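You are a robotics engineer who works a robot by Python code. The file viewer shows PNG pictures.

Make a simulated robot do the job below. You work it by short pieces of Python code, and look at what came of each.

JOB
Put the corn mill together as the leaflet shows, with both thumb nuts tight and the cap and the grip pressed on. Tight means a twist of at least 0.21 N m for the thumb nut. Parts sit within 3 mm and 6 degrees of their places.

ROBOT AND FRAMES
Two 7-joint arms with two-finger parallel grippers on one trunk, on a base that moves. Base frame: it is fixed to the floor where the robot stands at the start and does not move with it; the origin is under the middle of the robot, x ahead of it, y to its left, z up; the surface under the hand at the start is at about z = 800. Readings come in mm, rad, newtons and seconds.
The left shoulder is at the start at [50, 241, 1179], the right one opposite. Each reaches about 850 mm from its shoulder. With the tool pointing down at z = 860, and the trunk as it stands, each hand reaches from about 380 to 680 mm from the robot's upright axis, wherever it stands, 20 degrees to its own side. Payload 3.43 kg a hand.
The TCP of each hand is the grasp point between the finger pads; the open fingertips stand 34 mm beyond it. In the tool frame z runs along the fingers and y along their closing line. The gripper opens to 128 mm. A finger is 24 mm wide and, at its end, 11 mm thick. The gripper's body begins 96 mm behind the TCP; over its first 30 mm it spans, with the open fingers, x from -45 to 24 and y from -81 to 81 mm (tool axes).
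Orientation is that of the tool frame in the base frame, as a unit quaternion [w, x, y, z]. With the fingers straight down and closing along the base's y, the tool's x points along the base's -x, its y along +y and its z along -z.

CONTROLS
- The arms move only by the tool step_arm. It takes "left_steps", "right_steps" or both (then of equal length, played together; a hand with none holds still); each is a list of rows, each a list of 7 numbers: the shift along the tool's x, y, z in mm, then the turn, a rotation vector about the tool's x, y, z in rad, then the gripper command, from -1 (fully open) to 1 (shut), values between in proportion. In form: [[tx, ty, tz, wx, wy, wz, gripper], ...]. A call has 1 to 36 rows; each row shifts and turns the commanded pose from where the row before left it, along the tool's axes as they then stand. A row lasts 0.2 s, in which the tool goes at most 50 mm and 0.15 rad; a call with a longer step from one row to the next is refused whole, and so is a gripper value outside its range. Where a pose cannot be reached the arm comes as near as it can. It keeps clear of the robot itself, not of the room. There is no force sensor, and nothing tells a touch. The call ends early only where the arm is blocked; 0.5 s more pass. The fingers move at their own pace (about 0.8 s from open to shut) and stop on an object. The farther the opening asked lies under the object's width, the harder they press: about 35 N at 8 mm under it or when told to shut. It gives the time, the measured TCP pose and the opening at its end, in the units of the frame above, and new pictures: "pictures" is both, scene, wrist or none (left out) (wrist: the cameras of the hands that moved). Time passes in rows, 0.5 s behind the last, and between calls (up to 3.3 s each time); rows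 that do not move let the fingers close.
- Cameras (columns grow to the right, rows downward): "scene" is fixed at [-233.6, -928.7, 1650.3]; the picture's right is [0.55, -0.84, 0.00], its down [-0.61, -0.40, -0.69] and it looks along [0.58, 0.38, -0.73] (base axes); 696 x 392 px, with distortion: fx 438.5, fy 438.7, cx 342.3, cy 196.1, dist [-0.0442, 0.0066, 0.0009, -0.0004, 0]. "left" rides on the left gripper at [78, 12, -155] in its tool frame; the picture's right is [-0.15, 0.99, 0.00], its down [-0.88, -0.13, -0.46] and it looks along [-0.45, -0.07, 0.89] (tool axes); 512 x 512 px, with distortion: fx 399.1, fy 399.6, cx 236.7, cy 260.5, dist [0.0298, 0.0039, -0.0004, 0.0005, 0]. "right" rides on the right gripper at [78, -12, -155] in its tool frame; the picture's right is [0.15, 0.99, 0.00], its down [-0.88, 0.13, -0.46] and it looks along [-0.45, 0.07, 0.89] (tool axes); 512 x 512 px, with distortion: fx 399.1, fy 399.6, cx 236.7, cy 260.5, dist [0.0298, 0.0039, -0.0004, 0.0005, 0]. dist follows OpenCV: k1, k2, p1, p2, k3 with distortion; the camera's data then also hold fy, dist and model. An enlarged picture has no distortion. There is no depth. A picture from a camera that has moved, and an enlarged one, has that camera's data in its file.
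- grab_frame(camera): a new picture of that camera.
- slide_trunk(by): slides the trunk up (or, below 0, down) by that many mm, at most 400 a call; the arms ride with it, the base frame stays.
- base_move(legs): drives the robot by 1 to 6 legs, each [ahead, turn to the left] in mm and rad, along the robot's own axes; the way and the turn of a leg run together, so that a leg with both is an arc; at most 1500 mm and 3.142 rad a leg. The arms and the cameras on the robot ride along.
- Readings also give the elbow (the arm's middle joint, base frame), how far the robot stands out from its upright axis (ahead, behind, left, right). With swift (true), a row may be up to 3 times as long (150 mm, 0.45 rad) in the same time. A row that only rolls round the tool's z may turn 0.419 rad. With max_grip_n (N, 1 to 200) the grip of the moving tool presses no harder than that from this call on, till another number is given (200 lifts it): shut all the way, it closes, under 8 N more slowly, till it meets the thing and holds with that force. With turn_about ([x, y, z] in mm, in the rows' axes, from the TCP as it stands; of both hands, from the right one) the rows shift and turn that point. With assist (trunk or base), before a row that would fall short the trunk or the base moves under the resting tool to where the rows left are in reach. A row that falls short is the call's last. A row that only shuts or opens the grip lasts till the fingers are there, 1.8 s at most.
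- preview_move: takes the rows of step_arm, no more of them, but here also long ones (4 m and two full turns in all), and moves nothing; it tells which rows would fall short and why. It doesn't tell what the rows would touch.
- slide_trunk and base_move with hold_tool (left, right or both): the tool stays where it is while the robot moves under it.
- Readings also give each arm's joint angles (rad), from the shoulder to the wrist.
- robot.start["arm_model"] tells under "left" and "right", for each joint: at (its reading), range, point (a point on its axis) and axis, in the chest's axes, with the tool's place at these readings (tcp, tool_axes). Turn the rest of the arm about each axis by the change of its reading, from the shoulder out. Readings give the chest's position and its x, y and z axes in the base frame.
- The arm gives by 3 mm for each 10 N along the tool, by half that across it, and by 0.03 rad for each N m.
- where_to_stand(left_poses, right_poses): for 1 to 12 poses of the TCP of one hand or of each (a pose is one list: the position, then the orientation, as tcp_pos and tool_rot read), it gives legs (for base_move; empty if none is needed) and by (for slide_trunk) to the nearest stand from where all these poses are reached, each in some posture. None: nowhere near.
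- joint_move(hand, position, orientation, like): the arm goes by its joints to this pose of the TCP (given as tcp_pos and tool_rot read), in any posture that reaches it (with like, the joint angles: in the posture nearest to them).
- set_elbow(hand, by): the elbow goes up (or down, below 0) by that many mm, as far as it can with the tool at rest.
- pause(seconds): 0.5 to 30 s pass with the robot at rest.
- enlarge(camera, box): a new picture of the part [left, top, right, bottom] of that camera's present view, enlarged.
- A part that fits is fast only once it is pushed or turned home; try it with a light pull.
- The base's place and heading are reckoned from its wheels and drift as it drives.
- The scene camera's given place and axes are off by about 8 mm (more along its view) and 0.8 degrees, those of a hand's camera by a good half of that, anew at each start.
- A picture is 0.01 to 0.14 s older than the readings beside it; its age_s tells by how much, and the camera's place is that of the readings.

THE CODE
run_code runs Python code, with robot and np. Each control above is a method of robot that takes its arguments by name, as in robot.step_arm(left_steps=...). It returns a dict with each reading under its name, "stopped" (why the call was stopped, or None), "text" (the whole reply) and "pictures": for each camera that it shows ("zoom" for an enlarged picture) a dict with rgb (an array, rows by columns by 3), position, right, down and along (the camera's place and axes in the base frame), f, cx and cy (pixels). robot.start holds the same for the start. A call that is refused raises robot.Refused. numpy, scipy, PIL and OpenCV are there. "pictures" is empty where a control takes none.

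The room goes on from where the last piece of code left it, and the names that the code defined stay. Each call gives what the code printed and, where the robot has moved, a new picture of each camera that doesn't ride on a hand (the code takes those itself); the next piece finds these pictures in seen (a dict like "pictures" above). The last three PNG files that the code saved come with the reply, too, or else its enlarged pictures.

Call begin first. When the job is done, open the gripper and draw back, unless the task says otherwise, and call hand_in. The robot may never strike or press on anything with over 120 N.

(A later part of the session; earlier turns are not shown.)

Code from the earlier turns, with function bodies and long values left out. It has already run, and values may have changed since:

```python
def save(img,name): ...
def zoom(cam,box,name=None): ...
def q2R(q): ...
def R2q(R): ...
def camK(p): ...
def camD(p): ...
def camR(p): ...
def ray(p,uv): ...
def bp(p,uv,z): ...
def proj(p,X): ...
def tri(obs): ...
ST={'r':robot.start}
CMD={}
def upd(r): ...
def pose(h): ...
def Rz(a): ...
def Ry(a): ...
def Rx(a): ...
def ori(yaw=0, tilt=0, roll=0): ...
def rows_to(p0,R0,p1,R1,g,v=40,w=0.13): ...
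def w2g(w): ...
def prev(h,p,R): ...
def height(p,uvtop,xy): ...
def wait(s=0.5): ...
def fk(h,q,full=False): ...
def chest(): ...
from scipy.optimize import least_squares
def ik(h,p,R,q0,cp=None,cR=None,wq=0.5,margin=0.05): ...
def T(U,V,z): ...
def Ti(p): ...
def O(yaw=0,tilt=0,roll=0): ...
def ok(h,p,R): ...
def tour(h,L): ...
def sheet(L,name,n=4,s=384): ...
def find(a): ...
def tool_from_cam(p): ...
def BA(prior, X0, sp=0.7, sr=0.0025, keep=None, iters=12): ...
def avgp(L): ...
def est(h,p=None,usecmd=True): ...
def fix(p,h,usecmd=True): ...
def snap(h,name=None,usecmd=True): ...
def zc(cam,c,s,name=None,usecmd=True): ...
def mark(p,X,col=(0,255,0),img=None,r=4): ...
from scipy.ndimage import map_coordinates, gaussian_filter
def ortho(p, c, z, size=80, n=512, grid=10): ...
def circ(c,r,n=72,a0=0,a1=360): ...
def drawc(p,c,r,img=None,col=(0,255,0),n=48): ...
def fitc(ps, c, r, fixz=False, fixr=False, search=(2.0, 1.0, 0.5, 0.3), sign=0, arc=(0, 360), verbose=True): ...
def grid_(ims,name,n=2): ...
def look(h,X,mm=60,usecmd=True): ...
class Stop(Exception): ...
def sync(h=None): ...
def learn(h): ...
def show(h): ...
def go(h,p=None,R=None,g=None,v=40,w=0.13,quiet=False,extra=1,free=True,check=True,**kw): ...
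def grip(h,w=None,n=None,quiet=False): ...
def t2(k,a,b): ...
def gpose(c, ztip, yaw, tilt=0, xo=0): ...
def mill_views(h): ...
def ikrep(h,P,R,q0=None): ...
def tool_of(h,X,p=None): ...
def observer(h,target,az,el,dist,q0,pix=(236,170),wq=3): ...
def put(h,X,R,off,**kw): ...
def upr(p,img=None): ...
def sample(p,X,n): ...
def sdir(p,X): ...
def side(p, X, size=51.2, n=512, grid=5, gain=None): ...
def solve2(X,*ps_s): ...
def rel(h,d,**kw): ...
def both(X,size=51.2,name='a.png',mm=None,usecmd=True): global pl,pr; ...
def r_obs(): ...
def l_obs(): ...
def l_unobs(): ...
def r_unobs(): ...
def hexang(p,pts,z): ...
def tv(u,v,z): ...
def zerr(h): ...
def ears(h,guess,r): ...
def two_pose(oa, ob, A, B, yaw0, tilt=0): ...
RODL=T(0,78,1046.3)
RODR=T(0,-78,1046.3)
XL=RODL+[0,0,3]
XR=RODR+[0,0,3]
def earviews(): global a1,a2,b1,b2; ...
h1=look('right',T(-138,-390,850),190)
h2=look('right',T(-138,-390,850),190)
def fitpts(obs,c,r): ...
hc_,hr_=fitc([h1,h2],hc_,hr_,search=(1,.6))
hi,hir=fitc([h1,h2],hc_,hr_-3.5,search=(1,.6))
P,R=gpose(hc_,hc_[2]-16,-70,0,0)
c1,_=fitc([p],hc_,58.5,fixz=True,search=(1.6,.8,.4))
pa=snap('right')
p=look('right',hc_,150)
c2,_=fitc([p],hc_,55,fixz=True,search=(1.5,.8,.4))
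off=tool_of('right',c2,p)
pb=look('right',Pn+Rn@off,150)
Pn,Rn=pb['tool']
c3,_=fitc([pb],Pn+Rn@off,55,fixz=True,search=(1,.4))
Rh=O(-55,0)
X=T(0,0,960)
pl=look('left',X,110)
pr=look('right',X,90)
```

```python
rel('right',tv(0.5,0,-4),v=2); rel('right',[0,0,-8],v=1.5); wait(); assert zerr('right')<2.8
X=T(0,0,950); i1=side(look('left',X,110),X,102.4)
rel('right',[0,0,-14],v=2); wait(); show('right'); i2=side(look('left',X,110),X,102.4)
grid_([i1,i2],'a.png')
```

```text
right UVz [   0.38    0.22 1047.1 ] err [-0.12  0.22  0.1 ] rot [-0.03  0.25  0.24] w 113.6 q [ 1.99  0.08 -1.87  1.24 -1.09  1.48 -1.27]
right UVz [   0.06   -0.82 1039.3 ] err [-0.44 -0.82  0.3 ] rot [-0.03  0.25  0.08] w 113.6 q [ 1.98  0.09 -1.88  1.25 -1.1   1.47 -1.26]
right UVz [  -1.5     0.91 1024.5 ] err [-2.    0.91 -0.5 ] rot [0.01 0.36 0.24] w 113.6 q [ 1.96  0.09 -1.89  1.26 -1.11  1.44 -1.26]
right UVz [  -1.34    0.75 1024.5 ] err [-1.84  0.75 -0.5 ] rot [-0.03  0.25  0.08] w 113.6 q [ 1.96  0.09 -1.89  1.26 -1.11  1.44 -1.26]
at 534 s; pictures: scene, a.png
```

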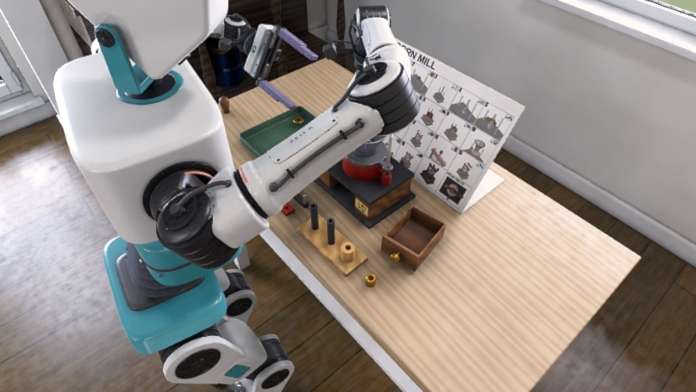

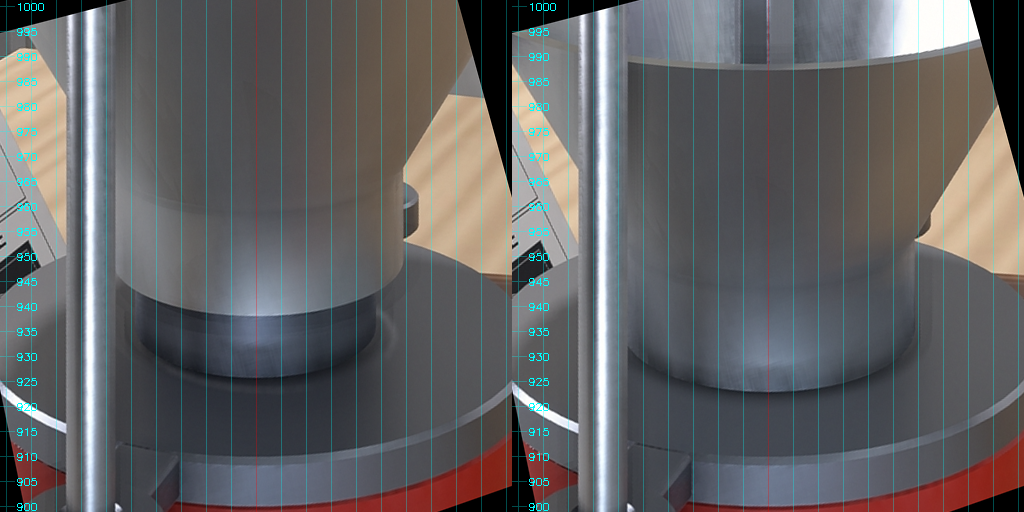

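```python
rel('right',[0,0,-0.5],quiet=True); grip('right',128); rel('right',[0,0,130],v=15,free=True); wait(); i0=side(look('left',T(0,0,980),200),T(0,0,980),204.8,512,20)
go('right',T(-150,-60,1140),O(0,0)); go('right',T(-185,-60,1000),O(0,0),g=w2g(100)); wait(); t1=look('right',T(-187,-52,870),130)
go('right',T(-190,-140,980),O(35,0)); wait(); t2_=look('right',T(-187,-52,870),130)
grid_([i0,t1['rgb'],t2_['rgb']],'a.png',3)
```

```text
right UVz [   0.33   -0.32 1024.1 ] err [-0.17 -0.32 -0.4 ] rot [0.01 0.36 0.08] w 127.4 q [ 1.96  0.09 -1.89  1.26 -1.11  1.44 -1.25]
right UVz [   0.02    0.73 1153.2 ] err [-0.48  0.73 -1.3 ] rot [-0.1   0.4   0.24] w 127.4 q [ 2.13  0.03 -1.79  1.02 -0.99  1.7  -1.36]
right UVz [-150.79  -57.69 1139.1 ] err [-0.79  2.31 -0.9 ] rot [ 0.21  0.15 -0.02] w 127.4 q [ 2.16  0.48 -1.6   1.85 -1.    1.66 -1.91]
right UVz [-184.9   -58.42  998.8 ] err [ 0.1   1.58 -1.2 ] rot [-0.26  0.19  0.09] w 100.0 q [ 1.96  0.52 -1.76  2.17 -1.28  1.39 -1.7 ]
right UVz [-190.58 -139.8   980.1 ] err [-0.58  0.2   0.1 ] rot [ 0.05 -0.1   0.17] w 100.0 q [ 1.9   0.82 -1.79  2.28 -1.38  1.44 -2.49]
at 544 s; pictures: scene, a.png
```

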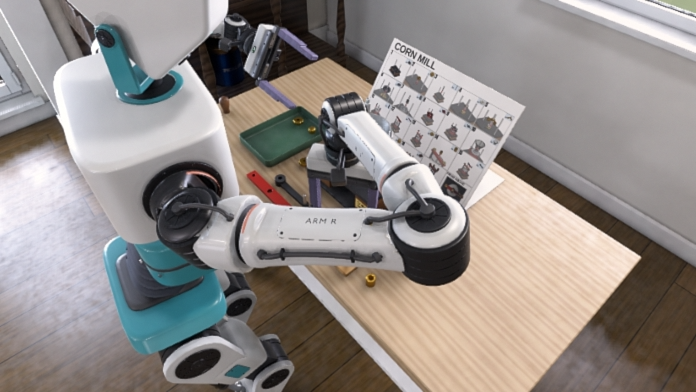

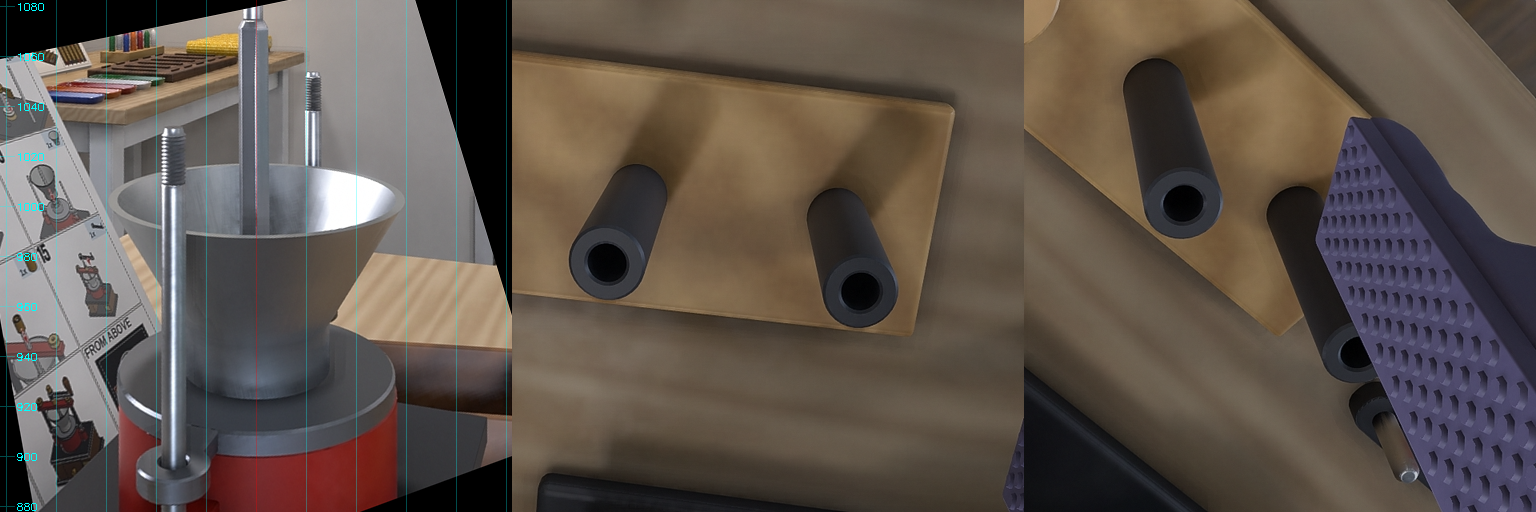

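```python
ta,e=tri([(t1,(606-512,262)),(t2_,(1183-1024,202))]); print(Ti(ta),e)
ta,tr_=fitc([t1,t2_],ta,4.7,search=(.5,.3)); fitc([t1,t2_],ta,8.3,search=(.6,.3))
tb=bp(t1,(860-512,291),ta[2]); tb,_=fitc([t1],tb,4.7,fixz=True,search=(.5,.3))
def pick_v(h,c,ztip,yaw,wopen,rfit,wlo,whi,n=30,hover=20,mm=50,lift=0,tol=2.5):
    P,R=gpose(c,ztip,yaw,0,0); up=c[2]-ztip+hover
    go(h,P+[0,0,up+30],R,g=w2g(wopen),quiet=True); go(h,P+[0,0,up],R,v=20,quiet=True); wait()
    p=look(h,c,mm); c1,_=fitc([p],c,rfit,fixz=True,search=(1.2,.6,.3))
    if np.linalg.norm(c1-c)>tol or abs(_-rfit)>1: save(drawc(p,c1,_),'a.png'); raise Stop('part not where expected')
    P[:2]+=(c1-c)[:2]*.5
    go(h,P,R,v=10); grip(h,n=n); wait()
    if not wlo<ST['r'][h+'_width']<whi: save(snap(h)['rgb'],'a.png'); raise Stop('width')
    p=look(h,c,mm); c2,r2=fitc([p],c,rfit,fixz=True,search=(1.2,.6,.3)); o=tool_of(h,c2,p); print('in hand',o)
    return o,drawc(p,c2,r2)
off,im=pick_v('right',ta,ta[2]-30,0,38,4.7,14,20)
rel('right',[0,0,50],v=6); wait(); i1=snap('right')['rgb']; rel('right',[0,0,60],v=20); wait()
grid_([im,i1,snap('right')['rgb']],'a.png',3)
```

```text
[-185.32  -90.38  892.76] [0.14441957848888562, 0.14441957848895778]
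circle [-185.19  -90.23  892.74] r 4.55 mad 0.022 n 180
circle [-184.79  -90.    892.67] r 8.50 mad 0.042 n 156
circle [-187.01  -30.48  892.74] r 4.57 mad 0.021 n 90
circle [-185.56  -90.29  892.74] r 4.98 mad 0.044 n 77
right UVz [-184.65  -89.12  897.5 ] err [0.72 1.14 0.76] rot [-0.02  0.11 -0.15] w 38.0 q [ 1.77  0.59 -1.95  2.21 -1.6   1.26 -1.7 ]
right UVz [-185.04  -89.55  897.5 ] err [0.22 0.54 0.65] rot [-0.24  0.06  0.23] w 17.2 q [ 1.77  0.59 -1.95  2.22 -1.6   1.26 -1.7 ]
circle [-184.96  -90.16  892.74] r 5.08 mad 0.049 n 88
in hand [0.03 0.06 3.89]
right UVz [-186.46  -90.39  947.5 ] err [-1.2  -0.3   0.65] rot [-0.24  0.06  0.23] w 17.2 q [ 1.88  0.61 -1.87  2.23 -1.44  1.33 -1.74]
right UVz [-185.65  -91.71 1007.1 ] err [-0.39 -1.62  0.25] rot [-0.24  0.06  0.23] w 17.2 q [ 1.99  0.63 -1.77  2.2  -1.26  1.42 -1.78]
at 556 s; pictures: scene, a.png
```

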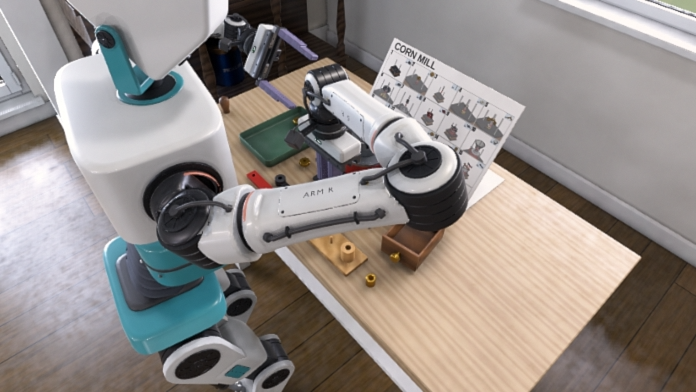

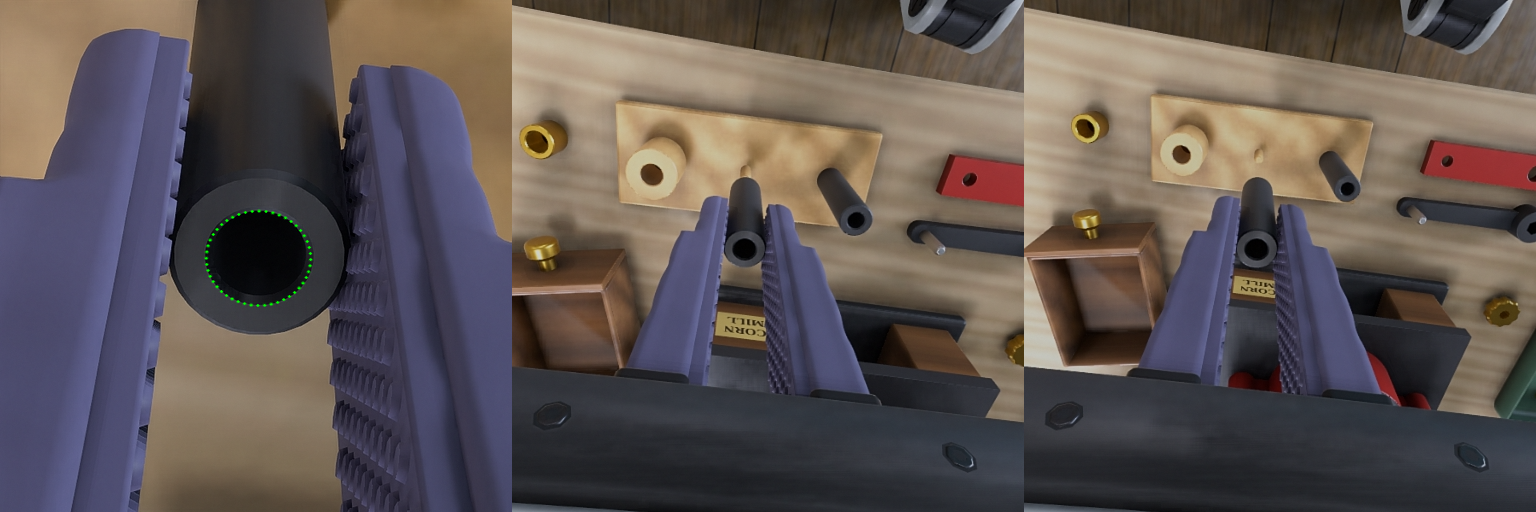

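```python
go('right',T(-120,-78,1165),free=False); go('right',T(0,-78,1165),free=False,v=25); go('right',T(0,-78,1139),free=False,v=10); wait()
pl=look('left',XR,60); pr=look('right',XR,60)
grid_([side(pl,XR),side(pr,XR),ortho(pr,(0,-78),1046,51.2,512,5)],'a.png',3)
```

```text
right UVz [-120.82  -78.21 1165.1 ] err [-0.82 -0.21  0.1 ] rot [-0.24  0.06  0.23] w 17.2 q [ 2.17  0.48 -1.6   1.71 -1.    1.74 -2.03]
right UVz [  -1.62  -78.82 1164.5 ] err [-1.62 -0.82 -0.5 ] rot [-0.34 -0.07  0.34] w 17.2 q [ 2.07  0.24 -1.66  1.15 -1.14  1.8  -2.37]
right UVz [  -1.52  -78.79 1139.  ] err [-1.52 -0.79  0.  ] rot [-0.24  0.06  0.23] w 17.2 q [ 2.03  0.26 -1.67  1.21 -1.16  1.75 -2.34]
at 560 s; pictures: scene, a.png
```

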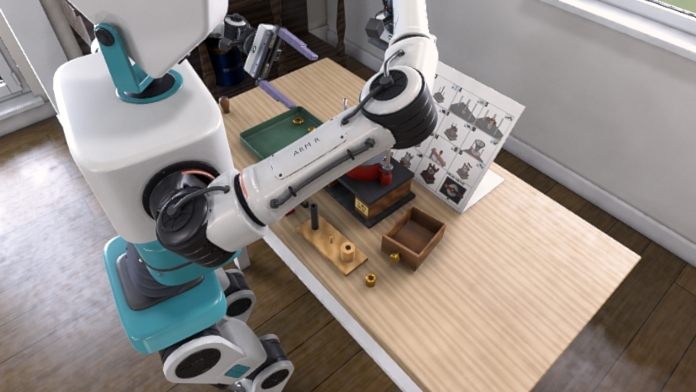

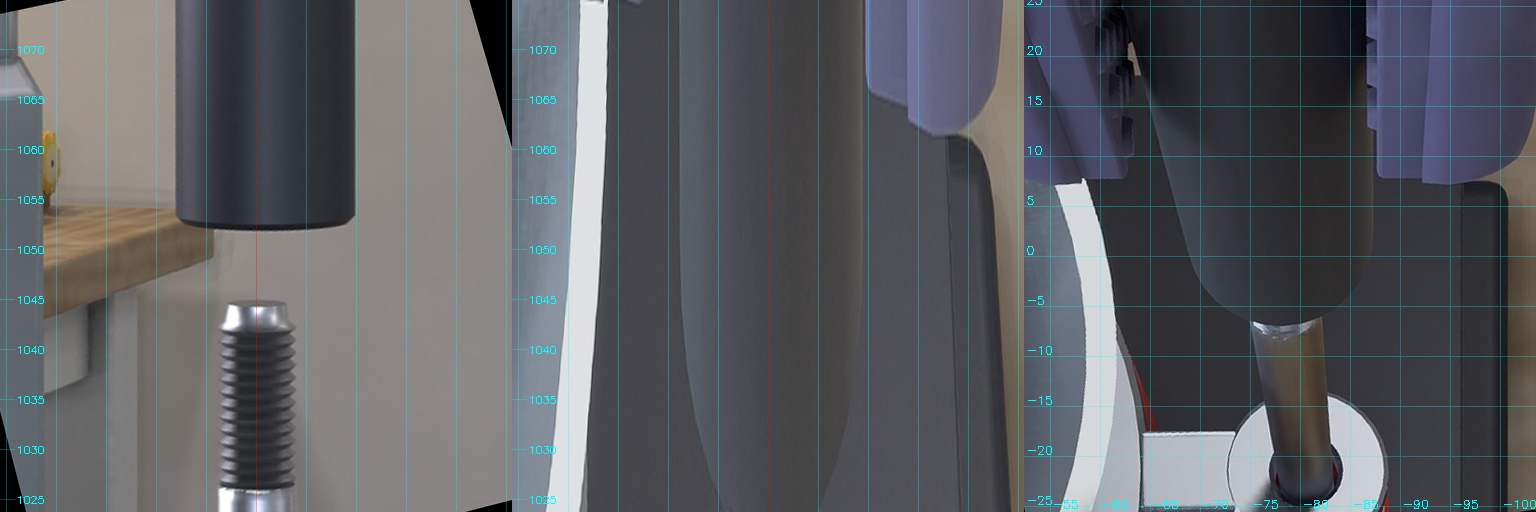

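```python
def edges(p,X,half=14,dz=4,k=6):
    # places (s, mm) of the strongest upright edges around X
    s=sdir(p,X); n=int(2*half*20); a=(np.arange(n)-n/2)/20; zz=np.linspace(-dz,dz,n)
    W=(np.array(X)+a[None,:,None]*s+zz[:,None,None]*np.array([0,0,1.])).reshape(-1,3)
    I=sample(p,W,n).astype(float).mean(0); I=gaussian_filter(I,(1.5,0)); G=np.linalg.norm(np.gradient(I,axis=0),axis=1)
    from scipy.signal import find_peaks
    pk,_=find_peaks(G,distance=6); pk=sorted(pk[np.argsort(-G[pk])[:k]])
    print(p['h'],'z %d'%X[2],' '.join('%.2f(%.0f)'%(a[i],G[i]*10) for i in pk)); return a[pk]
edges(pr,RODR+[0,0,-40]); edges(pr,RODR+[0,0,10]); edges(pl,RODR+[0,0,-22],dz=1); edges(pl,RODR+[0,0,12]);
```

```text
right z 1006 -4.25(116) -3.95(20) -3.60(10) 1.25(24) 2.35(10) 3.70(68)
right z 1056 -8.85(113) -6.90(6) -6.45(7) -4.15(6) 8.15(7) 9.45(62)
left z 1024 -11.90(68) -3.75(326) -2.40(202) -0.40(117) 0.60(90) 2.80(82)
left z 1058 -8.10(211) -7.35(15) -5.90(16) -4.80(11) 9.85(260) 10.20(11)
at 560 s; pictures: none, as the robot has not moved
```

```python
d=solve2(XR,(pl,-0.85),(pr,-0.58)); rel('right',d+[0,0,-4],v=2); rel('right',[0,0,-12],v=1.5); wait(); assert zerr('right')<2.5
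i0=side(look('left',XR,60),XR)
rel('right',[0,0,-25],v=4); assert zerr('right')<2.5
go('right',CMD['right'][0]+[0,0,-10],O(-90,0),free=False,w=0.12)
go('right',np.r_[CMD['right'][0][:2],1034],free=False,v=6); rel('right',[0,0,-9],v=2); wait(); show('right')
assert zerr('right')<4
grip('right',34); rel('right',[0,0,110],v=20,free=True); wait()
X=T(0,-78,985); p=look('left',X,160)
grid_([i0,side(p,X,153.6,512,10),snap('right')['rgb']],'a.png',3)
```

```text
dUV [0.68 0.67]
right UVz [   0.5   -77.15 1135.2 ] err [-0.19  0.18  0.2 ] rot [-0.24  0.06  0.23] w 17.2 q [ 2.02  0.26 -1.67  1.22 -1.17  1.74 -2.33]
right UVz [   0.33  -77.3  1122.7 ] err [-0.35  0.03 -0.3 ] rot [-0.24  0.06  0.23] w 17.2 q [ 2.    0.27 -1.68  1.24 -1.18  1.72 -2.32]
right UVz [  -0.13  -76.81 1097.2 ] err [-0.81  0.52 -0.8 ] rot [-0.24  0.06  0.23] w 17.2 q [ 1.96  0.29 -1.69  1.29 -1.21  1.68 -2.3 ]
right UVz [  -0.05  -77.41 1088.  ] err [-0.74 -0.09  0.  ] rot [-0.16 -0.02  0.11] w 17.2 q [ 2.08  0.27 -1.9   1.31 -1.05  1.54 -0.78]
right UVz [   0.11  -78.31 1033.9 ] err [-0.58 -0.98 -0.1 ] rot [0.   0.   0.18] w 17.2 q [ 2.    0.29 -1.93  1.38 -1.12  1.44 -0.74]
right UVz [  -0.27  -79.15 1024.8 ] err [-0.95 -1.82 -0.2 ] rot [0.   0.   0.18] w 17.2 q [ 1.99  0.29 -1.94  1.39 -1.13  1.43 -0.74]
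right UVz [  -0.3   -79.05 1024.8 ] err [-0.98 -1.72 -0.2 ] rot [0.   0.   0.18] w 17.2 q [ 1.99  0.29 -1.94  1.39 -1.13  1.43 -0.74]
right UVz [  -0.3   -79.05 1024.8 ] err [-0.98 -1.72 -0.2 ] rot [0.   0.   0.18] w 34.2 q [ 1.99  0.29 -1.93  1.39 -1.13  1.43 -0.74]
right UVz [  -0.24  -78.2  1136.8 ] err [-0.92 -0.87  1.8 ] rot [0.   0.   0.18] w 34.2 q [ 2.13  0.25 -1.85  1.22 -1.02  1.65 -0.82]
at 576 s; pictures: scene, a.png
```

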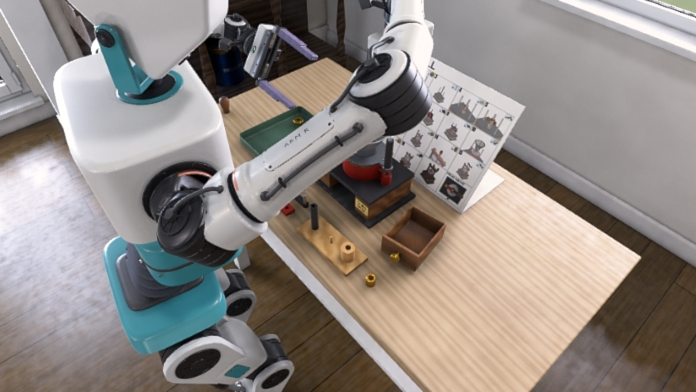

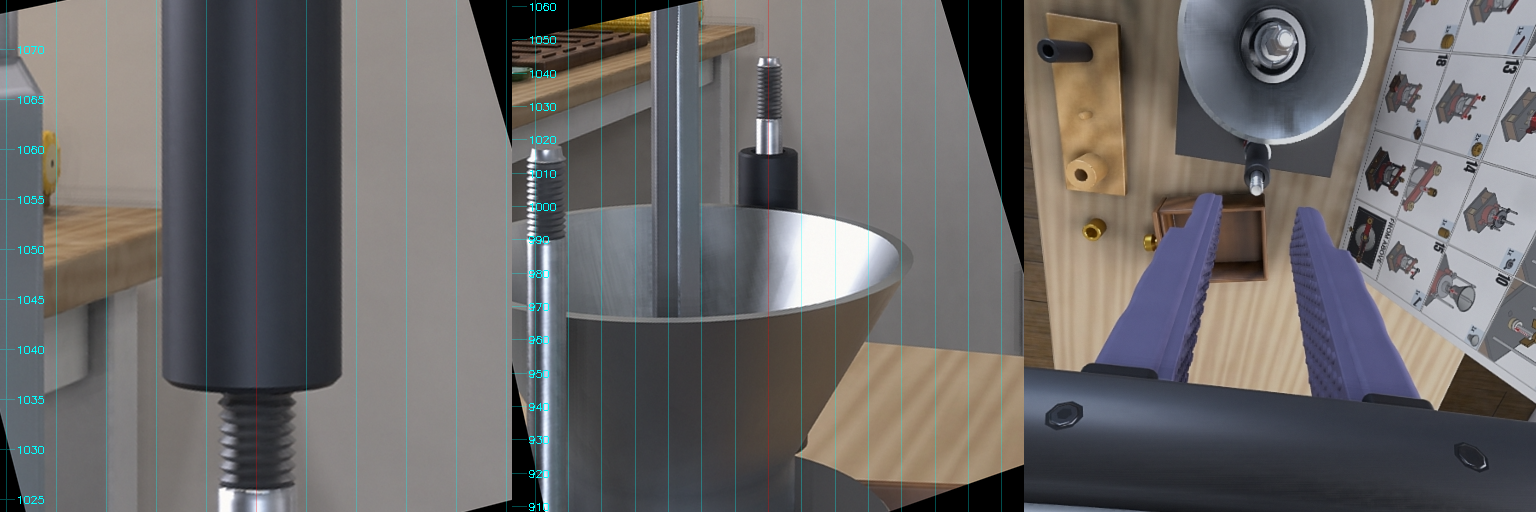

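```python
go('right',T(-120,-70,1150),O(-45,0),quiet=True); go('right',T(-180,-35,1050),O(0,0),quiet=True)
off,im=pick_v('right',tb,tb[2]-30,0,38,4.8,14,20)
rel('right',[0,0,50],v=6); rel('right',[0,0,60],v=20)
go('right',T(-120,20,1165),free=False); go('right',T(0,78,1165),free=False,v=25); go('right',T(0.5,78,1136),free=False,v=10); wait()
pl=look('left',XL,70); pr=look('right',XL,70)
edges(pr,RODL+[0,0,-40]); edges(pr,RODL+[0,0,10]); edges(pl,RODL+[0,0,-22],dz=1); edges(pl,RODL+[0,0,12]);
grid_([side(pl,XL),ortho(pr,(0,78),1046,51.2,512,5)],'a.png')
```

```text
circle [-187.33  -31.1   892.74] r 4.55 mad 0.013 n 90
right UVz [-188.33  -31.38  896.  ] err [-1.16 -0.59 -0.74] rot [ 0.    0.   -0.02] w 38.4 q [ 1.74  0.38 -1.91  2.14 -1.58  1.25 -1.56]
right UVz [-188.07  -31.2   896.  ] err [-0.73 -0.32 -0.63] rot [ 0.    0.   -0.02] w 17.5 q [ 1.74  0.38 -1.91  2.14 -1.58  1.26 -1.56]
circle [-187.17  -31.03  892.74] r 5.05 mad 0.042 n 82
in hand [-0.52 -0.    2.82]
right UVz [-187.87  -30.83  946.4 ] err [-0.52  0.06 -0.23] rot [ 0.    0.   -0.02] w 17.5 q [ 1.84  0.41 -1.82  2.15 -1.44  1.32 -1.59]
right UVz [-187.32  -30.56 1006.8 ] err [0.02 0.32 0.17] rot [ 0.    0.   -0.02] w 17.5 q [ 1.95  0.43 -1.71  2.13 -1.26  1.41 -1.64]
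right UVz [-119.59   19.58 1164.8 ] err [ 0.41 -0.42 -0.2 ] rot [-0.02  0.11  0.09] w 17.5 q [ 2.13  0.2  -1.52  1.55 -1.02  1.73 -1.88]
right UVz [   1.54   77.13 1165.3 ] err [ 1.54 -0.87  0.3 ] rot [-0.02  0.11  0.09] w 17.5 q [ 2.05 -0.23 -1.6   0.72 -1.15  1.83 -2.3 ]
right UVz [   2.34   77.26 1135.6 ] err [ 1.84 -0.74 -0.4 ] rot [ 0.    0.   -0.02] w 17.5 q [ 2.   -0.19 -1.61  0.83 -1.17  1.77 -2.24]
right z 1006 -13.90(15) -3.50(157) -3.15(30) -1.45(22) -1.15(16) 4.45(28)
right z 1056 -13.15(37) -12.85(31) -10.80(11) -8.15(75) -7.85(14) 9.35(24)
left z 1024 -3.45(279) -2.40(219) -1.20(56) -0.25(126) 1.15(127) 3.55(74)
left z 1058 -9.75(19) -9.45(95) -9.05(24) -8.25(21) -7.95(22) 8.45(166)
at 594 s; pictures: scene, a.png
```

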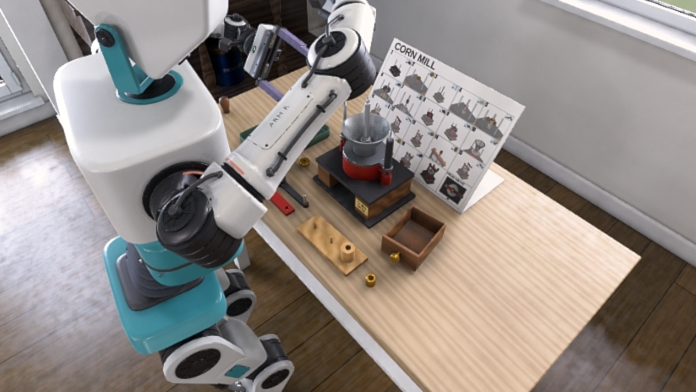

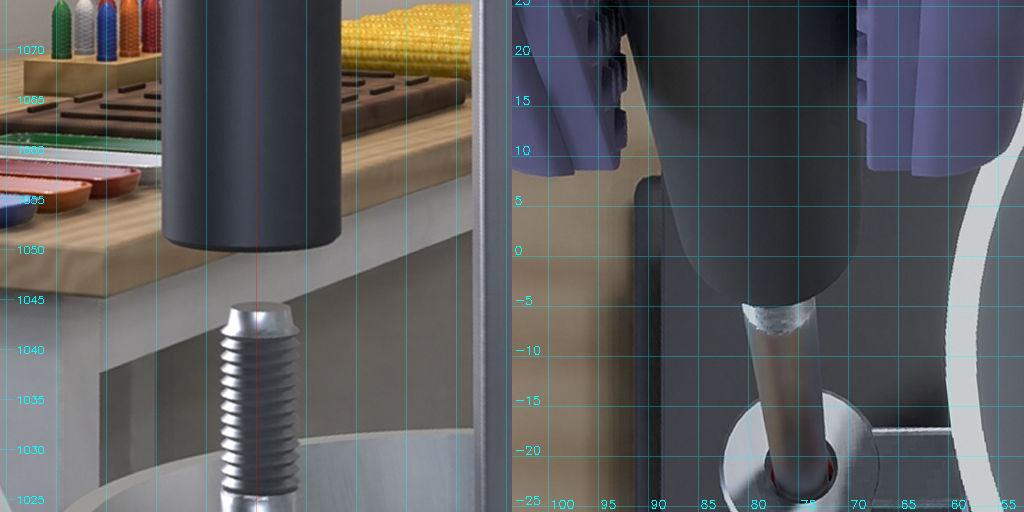

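```python
d=solve2(XL,(pl,0.95),(pr,-0.1)); rel('right',d+[0,0,-3],v=2); rel('right',[0,0,-12],v=1.5); wait(); assert zerr('right')<2.5
i0=side(look('left',XL,60),XL)
rel('right',[0,0,-25],v=4); assert zerr('right')<2.5
rel('left',tv(-20,70,0),v=30,free=True)
go('right',CMD['right'][0]+[0,0,-10],O(-90,0),free=False,w=0.12)
go('right',np.r_[CMD['right'][0][:2],1031],free=False,v=6); rel('right',[0,0,-9],v=2); wait(); show('right')
assert zerr('right')<4
grip('right',34); rel('right',[0,0,120],v=20,free=True); wait()
X=T(0,78,985); p=look('left',X,160)
grid_([i0,side(p,X,153.6,512,10),snap('right')['rgb']],'a.png',3)
```

```text
dUV [-1.03 -0.04]
right UVz [   0.67   76.55 1134.1 ] err [ 1.2 -1.4  1.1] rot [ 0.11  0.02 -0.02] w 17.5 q [ 2.   -0.18 -1.61  0.84 -1.17  1.76 -2.24]
right UVz [  -0.14   76.83 1121.2 ] err [ 0.39 -1.12  0.2 ] rot [ 0.    0.   -0.02] w 17.5 q [ 1.98 -0.17 -1.62  0.88 -1.18  1.74 -2.22]
right UVz [   0.18   77.87 1095.2 ] err [ 0.71 -0.09 -0.8 ] rot [-0.02  0.11 -0.02] w 17.5 q [ 1.94 -0.15 -1.64  0.94 -1.2   1.69 -2.19]
left UVz [ -60.9   296.32 1054.2 ] err [-0.28  0.74  0.72] rot [-0.14 -0.04  0.13] w 127.9 q [ 1.32  1.66 -1.6   1.86 -0.13  1.07 -2.9 ]
right UVz [   0.06   77.21 1086.6 ] err [ 0.59 -0.75  0.6 ] rot [ 0.02 -0.16 -0.05] w 17.5 q [ 2.03 -0.16 -1.82  0.96 -1.02  1.58 -0.65]
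right UVz [  -1.13   78.42 1031.6 ] err [-0.6   0.46  0.6 ] rot [-0.07 -0.09 -0.05] w 17.5 q [ 1.95 -0.14 -1.86  1.06 -1.08  1.48 -0.61]
right UVz [   0.28   78.21 1020.9 ] err [ 0.81  0.25 -1.1 ] rot [-0.07 -0.09 -0.14] w 17.5 q [ 1.93 -0.14 -1.87  1.06 -1.09  1.46 -0.6 ]
right UVz [   0.13   78.38 1021.  ] err [ 0.66  0.42 -1.  ] rot [-0.07 -0.09 -0.05] w 17.5 q [ 1.93 -0.14 -1.87  1.06 -1.09  1.46 -0.6 ]
right UVz [   0.26   78.31 1021.1 ] err [ 0.78  0.35 -0.9 ] rot [-0.07 -0.09 -0.14] w 34.5 q [ 1.93 -0.14 -1.87  1.06 -1.09  1.46 -0.6 ]
right UVz [   0.53   78.08 1141.2 ] err [ 1.06  0.12 -0.8 ] rot [-0.07 -0.09 -0.05] w 34.5 q [ 2.09 -0.2  -1.75  0.82 -1.01  1.72 -0.71]
at 611 s; pictures: scene, a.png
```

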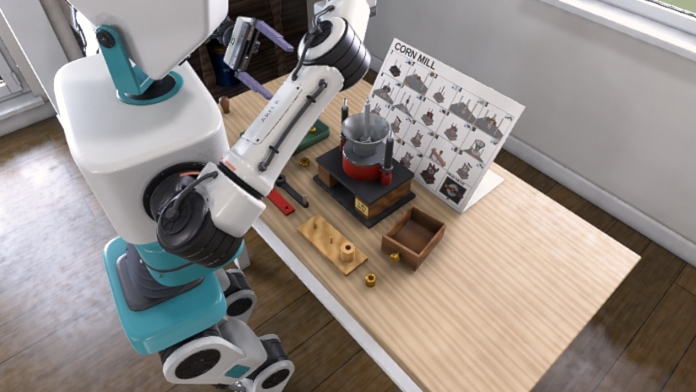

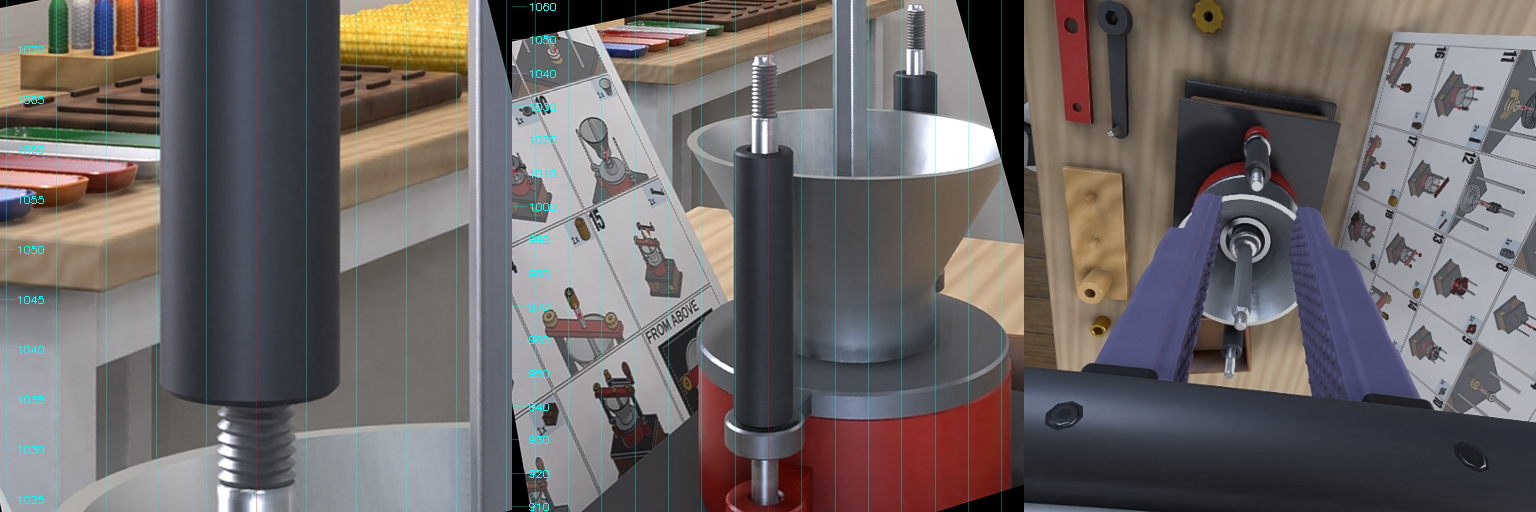

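```python
go('right',T(-30,-60,1165),O(-30,0),quiet=True); r_obs()
rel('left',tv(0,0,60),v=30,free=True); go('left',T(-80,270,1120),O(-15,25)); go('left',T(-160,150,1000),O(0,0)); wait(); e1=look('left',T(-185,135,810),260)
go('left',T(-200,150,930),O(90,0),g=w2g(100)); wait(); e2=look('left',T(-185,135,810),260)
grid_([ortho(e1,(-185,135),810,230,700,10),ortho(e2,(-185,135),810,230,700,10)],'a.png')
```

```text
right UVz [ -49.86 -232.6  1052.8 ] err [ 0.64 -0.55 -0.75] rot [-0.01  0.09 -0.11] w 128.1 q [ 1.34  1.12 -1.5   1.35 -0.24  1.37 -2.83]
left UVz [ -62.15  294.91 1114.8 ] err [-1.49 -0.78  1.21] rot [ 0.08  0.04 -0.1 ] w 127.9 q [ 1.38  1.69 -1.47  1.89 -0.18  1.1  -2.7 ]
left UVz [ -79.87  270.97 1121.1 ] err [0.13 0.97 1.1 ] rot [ 0.26 -0.06  0.33] w 127.9 q [ 1.82  1.21 -1.18  2.34 -1.45  1.74 -2.11]
left UVz [-158.98  149.86 1000.4 ] err [ 1.02 -0.14  0.4 ] rot [0.   0.   0.09] w 127.9 q [ 1.62  0.7  -1.4   2.27 -1.41  1.7  -1.4 ]
left UVz [-201.08  150.41  928.8 ] err [-1.08  0.41 -1.2 ] rot [0.   0.   0.02] w 99.9 q [ 1.49  0.68 -1.56  2.41 -1.65  1.59  0.31]
at 629 s; pictures: scene, a.png
```

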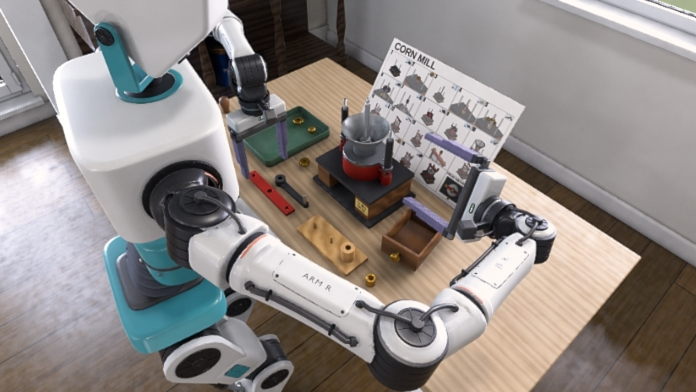

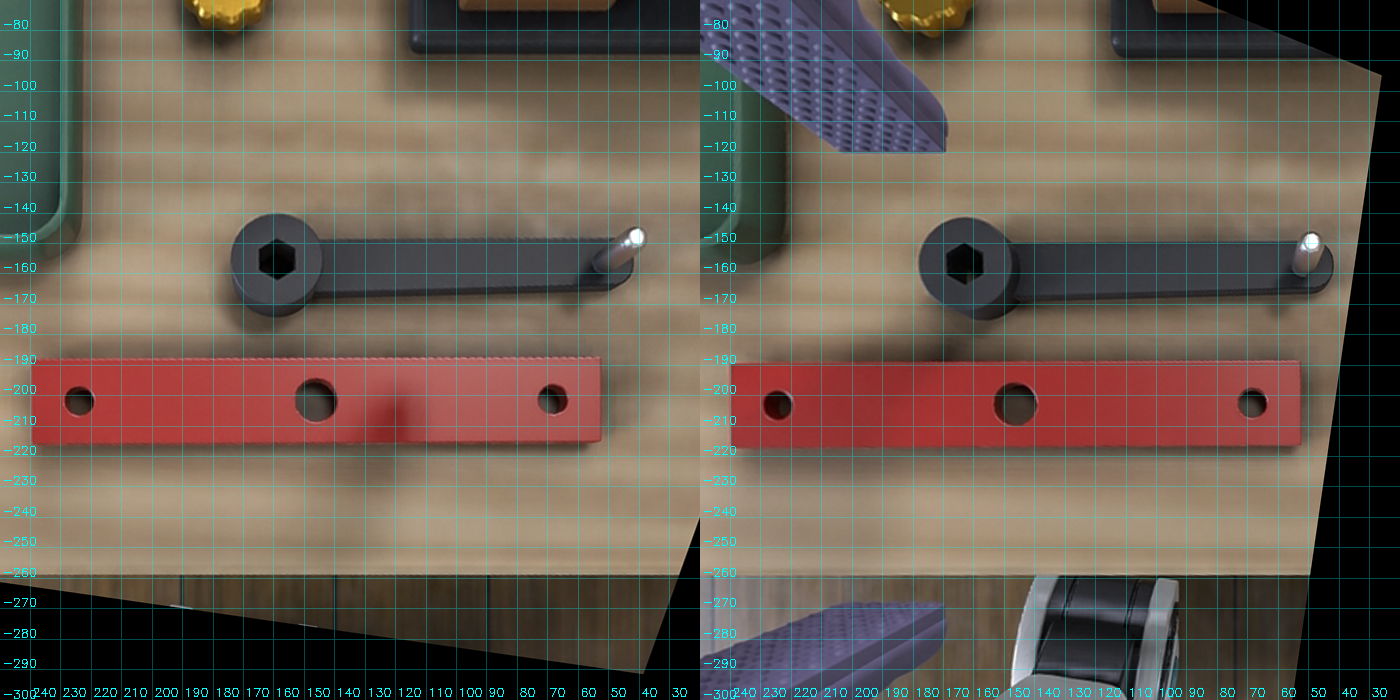

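```python
bm,_=fitc([e1,e2],T(-202.3,146.2,810),7.1,search=(1.2,.6,.3)); bL,_=fitc([e1,e2],T(-202.5,224,810),4.9,search=(1.2,.6,.3)); bR,_=fitc([e1,e2],T(-202,68.3,810),4.9,search=(1.2,.6,.3))
a=Ti(bL)-Ti(bR); by=-np.degrees(np.arctan2(a[0],a[1])); print(np.linalg.norm(a),by)
zb=np.mean([bm[2],bL[2],bR[2]])
P,R=gpose(bm+tv(0,-9,0),801.3,90+by,0,0)
go('left',P+[0,0,32],R,g=w2g(37),v=15); wait(1)
p=look('left',bm,60); c1,r1=fitc([p],np.r_[bm[:2],zb],7.1,fixz=True,search=(1.5,.6,.3)); assert np.linalg.norm((c1-bm)[:2])<2
P[:2]+=(c1-bm)[:2]*.7
go('left',P+[0,0,14],R,v=6); wait(); i0=look('left',bm,100)['rgb']
go('left',P,R,v=4); wait(); i1=look('left',bm,100)['rgb']
grid_([i0,i1],'a.png')
```

```text
circle [-202.61  146.2   811.01] r 6.92 mad 0.028 n 177
circle [-202.17  223.78  810.79] r 4.72 mad 0.030 n 179
circle [-202.25   68.54  811.17] r 4.75 mad 0.050 n 175
155.2372059914847 -0.02893636053918204
left UVz [-202.68  137.52  865.8 ] err [-0.07  0.32 -1.5 ] rot [ 0.16  0.02 -0.02] w 37.5 q [ 1.39  0.62 -1.7   2.36 -1.84  1.51  0.33]
circle [-202.29  146.63  810.99] r 7.12 mad 0.030 n 90
left UVz [-201.78  137.99  848.7 ] err [ 0.61  0.49 -0.6 ] rot [ 0.16  0.02 -0.02] w 37.5 q [ 1.36  0.63 -1.74  2.34 -1.9   1.49  0.32]
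left UVz [-201.76  136.54  835.2 ] err [ 0.62 -0.97 -0.1 ] rot [ 0.18 -0.14 -0.02] w 37.5 q [ 1.33  0.62 -1.76  2.32 -1.94  1.47  0.32]
at 635 s; pictures: scene, a.png
```

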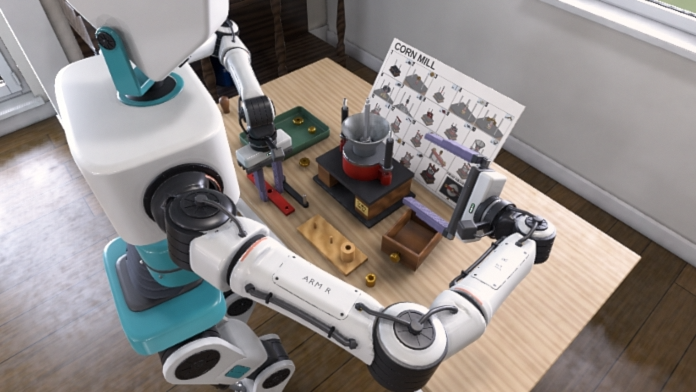

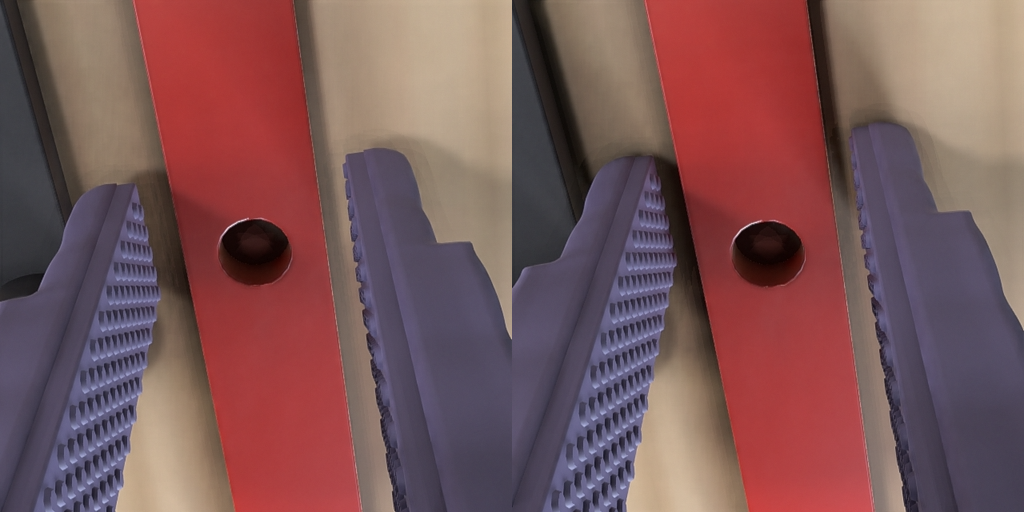

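```python
grip('left',n=40); wait(); assert 24<ST['r']['left_width']<30
zb=810.0
(om,),im=ears('left',[tool_of('left',np.r_[bm[:2],zb])],7.0)
(oa,ob),ims=ears('left',[tool_of('left',np.r_[bL[:2],zb]),tool_of('left',np.r_[bR[:2],zb])],4.75)
rel('left',[0,0,70],v=15); go('left',T(-150,200,1000),free=False,v=30); go('left',T(-110,200,1150),O(90,0),free=False,v=30); wait()
(om,),im=ears('left',[om],7.0); (oa,ob),ims=ears('left',[oa,ob],4.75)
P,R=two_pose(oa,ob,RODL+[0,0,75],RODR+[0,0,75],90); go('left',P,R,free=False,v=25); rel('left',[0,0,-16],v=8); wait()
X=T(0,0,1090); pl=look('left',X,60); pr=look('right',X,60)
grid_(ims+[ortho(pl,(0,0),1088,51.2,512,5),side(pr,X)],'a.png')
Pn,Rn=pl['tool']; print(Ti(Pn+Rn@om))
```

```text
left UVz [-202.11  136.64  835.3 ] err [ 0.18 -0.71  0.01] rot [ 0.16 -0.12 -0.02] w 27.8 q [ 1.33  0.62 -1.76  2.32 -1.94  1.47  0.32]
[-9.4  -0.03 25.31] r 7.21
[-87.32   0.31  25.45] r 4.86
[68.42 -0.3  25.17] r 4.90
left UVz [-201.22  137.53  906.  ] err [1.07 0.17 0.72] rot [ 0.06 -0.05 -0.02] w 27.8 q [ 1.43  0.63 -1.63  2.38 -1.75  1.56  0.34]
left UVz [-150.7   201.03  999.4 ] err [-0.7   1.03 -0.6 ] rot [-0.03  0.02 -0.11] w 27.8 q [ 1.63  0.9  -1.4   2.33 -1.4   1.7   0.02]
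left UVz [-109.41  200.04 1148.6 ] err [ 0.59  0.04 -1.4 ] rot [ 0.    0.   -0.14] w 27.8 q [ 2.09  0.81 -1.48  1.96 -1.04  1.85 -0.17]
[-9.36 -0.19 25.31] r 7.31
[-87.31   0.3   25.45] r 4.83
[68.99  0.33 25.17] r 4.44
left UVz [   0.33   -5.95 1148.  ] err [0.01 3.21 1.39] rot [ 0.09 -0.07  0.01] w 27.8 q [ 1.99  0.05 -1.56  1.04 -1.22  1.8  -0.38]
left UVz [   1.23   -9.34 1130.2 ] err [ 0.91 -0.18 -0.41] rot [0.   0.   0.01] w 27.8 q [ 1.97  0.06 -1.57  1.08 -1.23  1.78 -0.36]
[   0.98    0.11 1105.74]
at 646 s; pictures: scene, a.png
```

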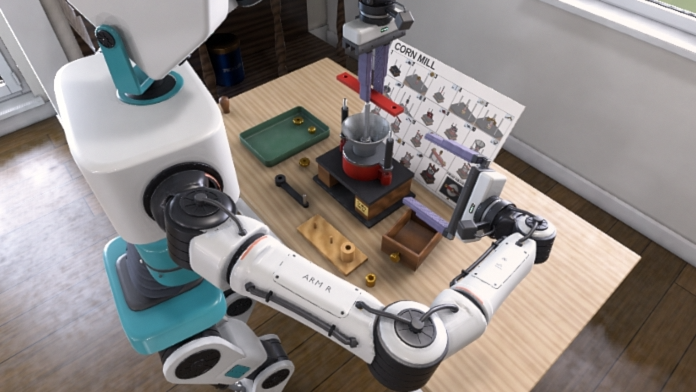

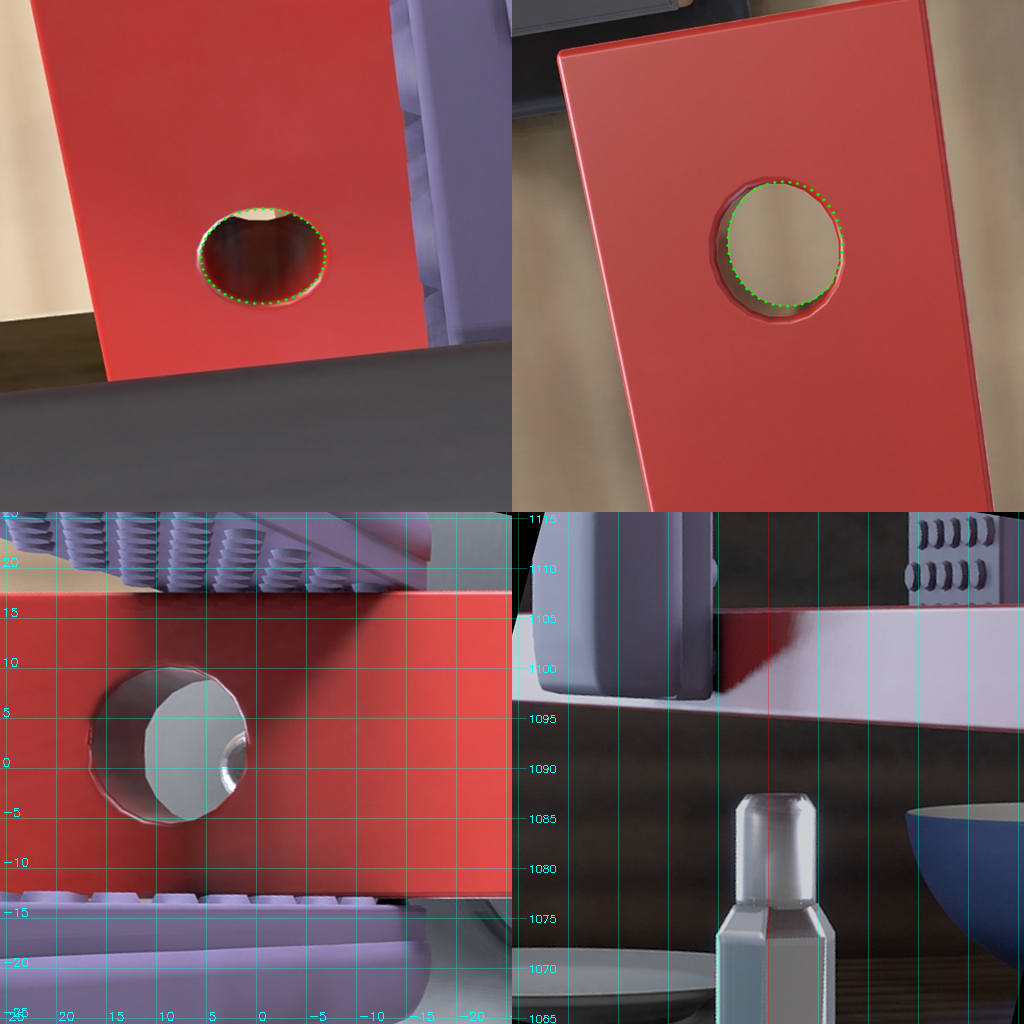

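```python
rel('left',tv(-.6,0,-8),v=3); rel('left',[0,0,-22],v=2); rel('left',[0,0,-15],v=3); wait(); assert zerr('left')<2.5
b2=look('left',RODR,30); Xa=T(0,78,1000); b1=look('left',RODL,50); a1=look('right',XL,50); a2=look('right',XR,50)
Pn,Rn=b2['tool']; print(Ti(Pn+Rn@oa),Ti(Pn+Rn@ob))
grid_([ortho(b2,(0,-78),1046.3,25.6,512,5),side(b1,XL),side(a1,XL),side(a2,XR)],'a.png')
```

```text
left UVz [  -0.75   -8.99 1123.2 ] err [-0.47  0.17  0.59] rot [0.   0.   0.01] w 27.8 q [ 1.96  0.07 -1.58  1.11 -1.23  1.76 -0.35]
left UVz [  -0.2    -8.72 1100.5 ] err [ 0.08  0.44 -0.11] rot [0.   0.   0.01] w 27.8 q [ 1.93  0.09 -1.61  1.15 -1.24  1.71 -0.34]
left UVz [  -0.14   -8.59 1085.6 ] err [ 0.15  0.57 -0.01] rot [0.   0.   0.01] w 27.8 q [ 1.91  0.1  -1.62  1.18 -1.26  1.69 -0.33]
[  -0.35   78.54 1060.52] [  -0.41  -77.76 1060.69]
at 651 s; pictures: scene, a.png
```

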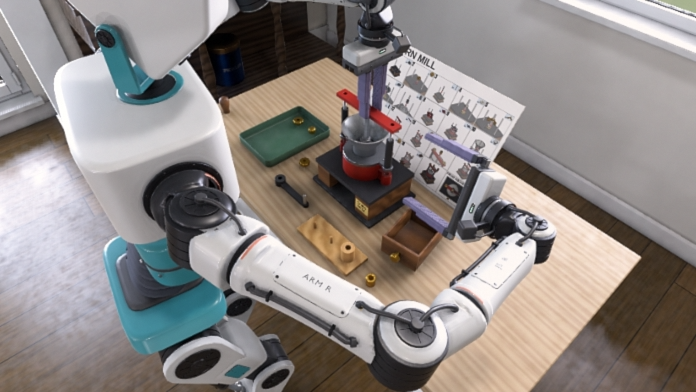

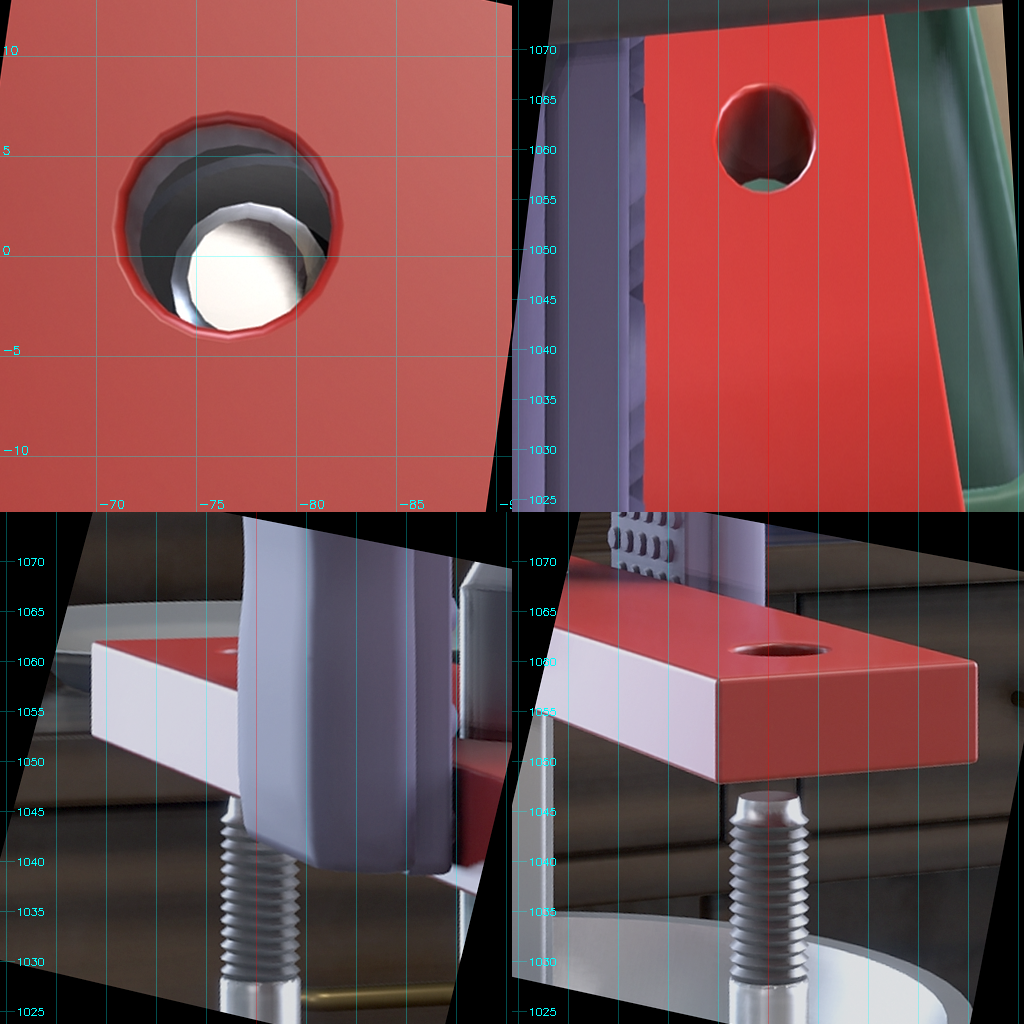

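```python
rel('left',tv(-1.2,-.4,-1.5),v=2); rel('left',[0,0,-13],v=1.5); wait(); assert zerr('left')<2.5
a1=look('left',RODL,50); a2=look('left',RODR,50)
rel('left',[0,0,-17.5],v=2); wait(); show('left')
X=T(0,0,1030); grid_([a1['rgb'],a2['rgb'],side(look('right',X,150),X,128)],'a.png',3)
```

```text
left UVz [  -0.7    -8.45 1084.2 ] err [0.78 1.11 0.09] rot [-0.07 -0.09 -0.22] w 27.8 q [ 1.91  0.1  -1.62  1.19 -1.26  1.68 -0.32]
left UVz [  -1.39  -10.01 1071.9 ] err [ 0.1  -0.45  0.79] rot [ 0.    0.   -0.15] w 27.8 q [ 1.89  0.1  -1.63  1.21 -1.27  1.66 -0.31]
left UVz [  -0.85   -9.01 1055.1 ] err [0.64 0.55 1.49] rot [-0.14 -0.18 -0.15] w 27.8 q [ 1.86  0.11 -1.64  1.24 -1.29  1.63 -0.3 ]
left UVz [  -0.85   -9.01 1055.1 ] err [0.64 0.55 1.49] rot [-0.14 -0.18 -0.15] w 27.8 q [ 1.86  0.11 -1.64  1.24 -1.29  1.63 -0.3 ]
at 657 s; pictures: scene, a.png
```

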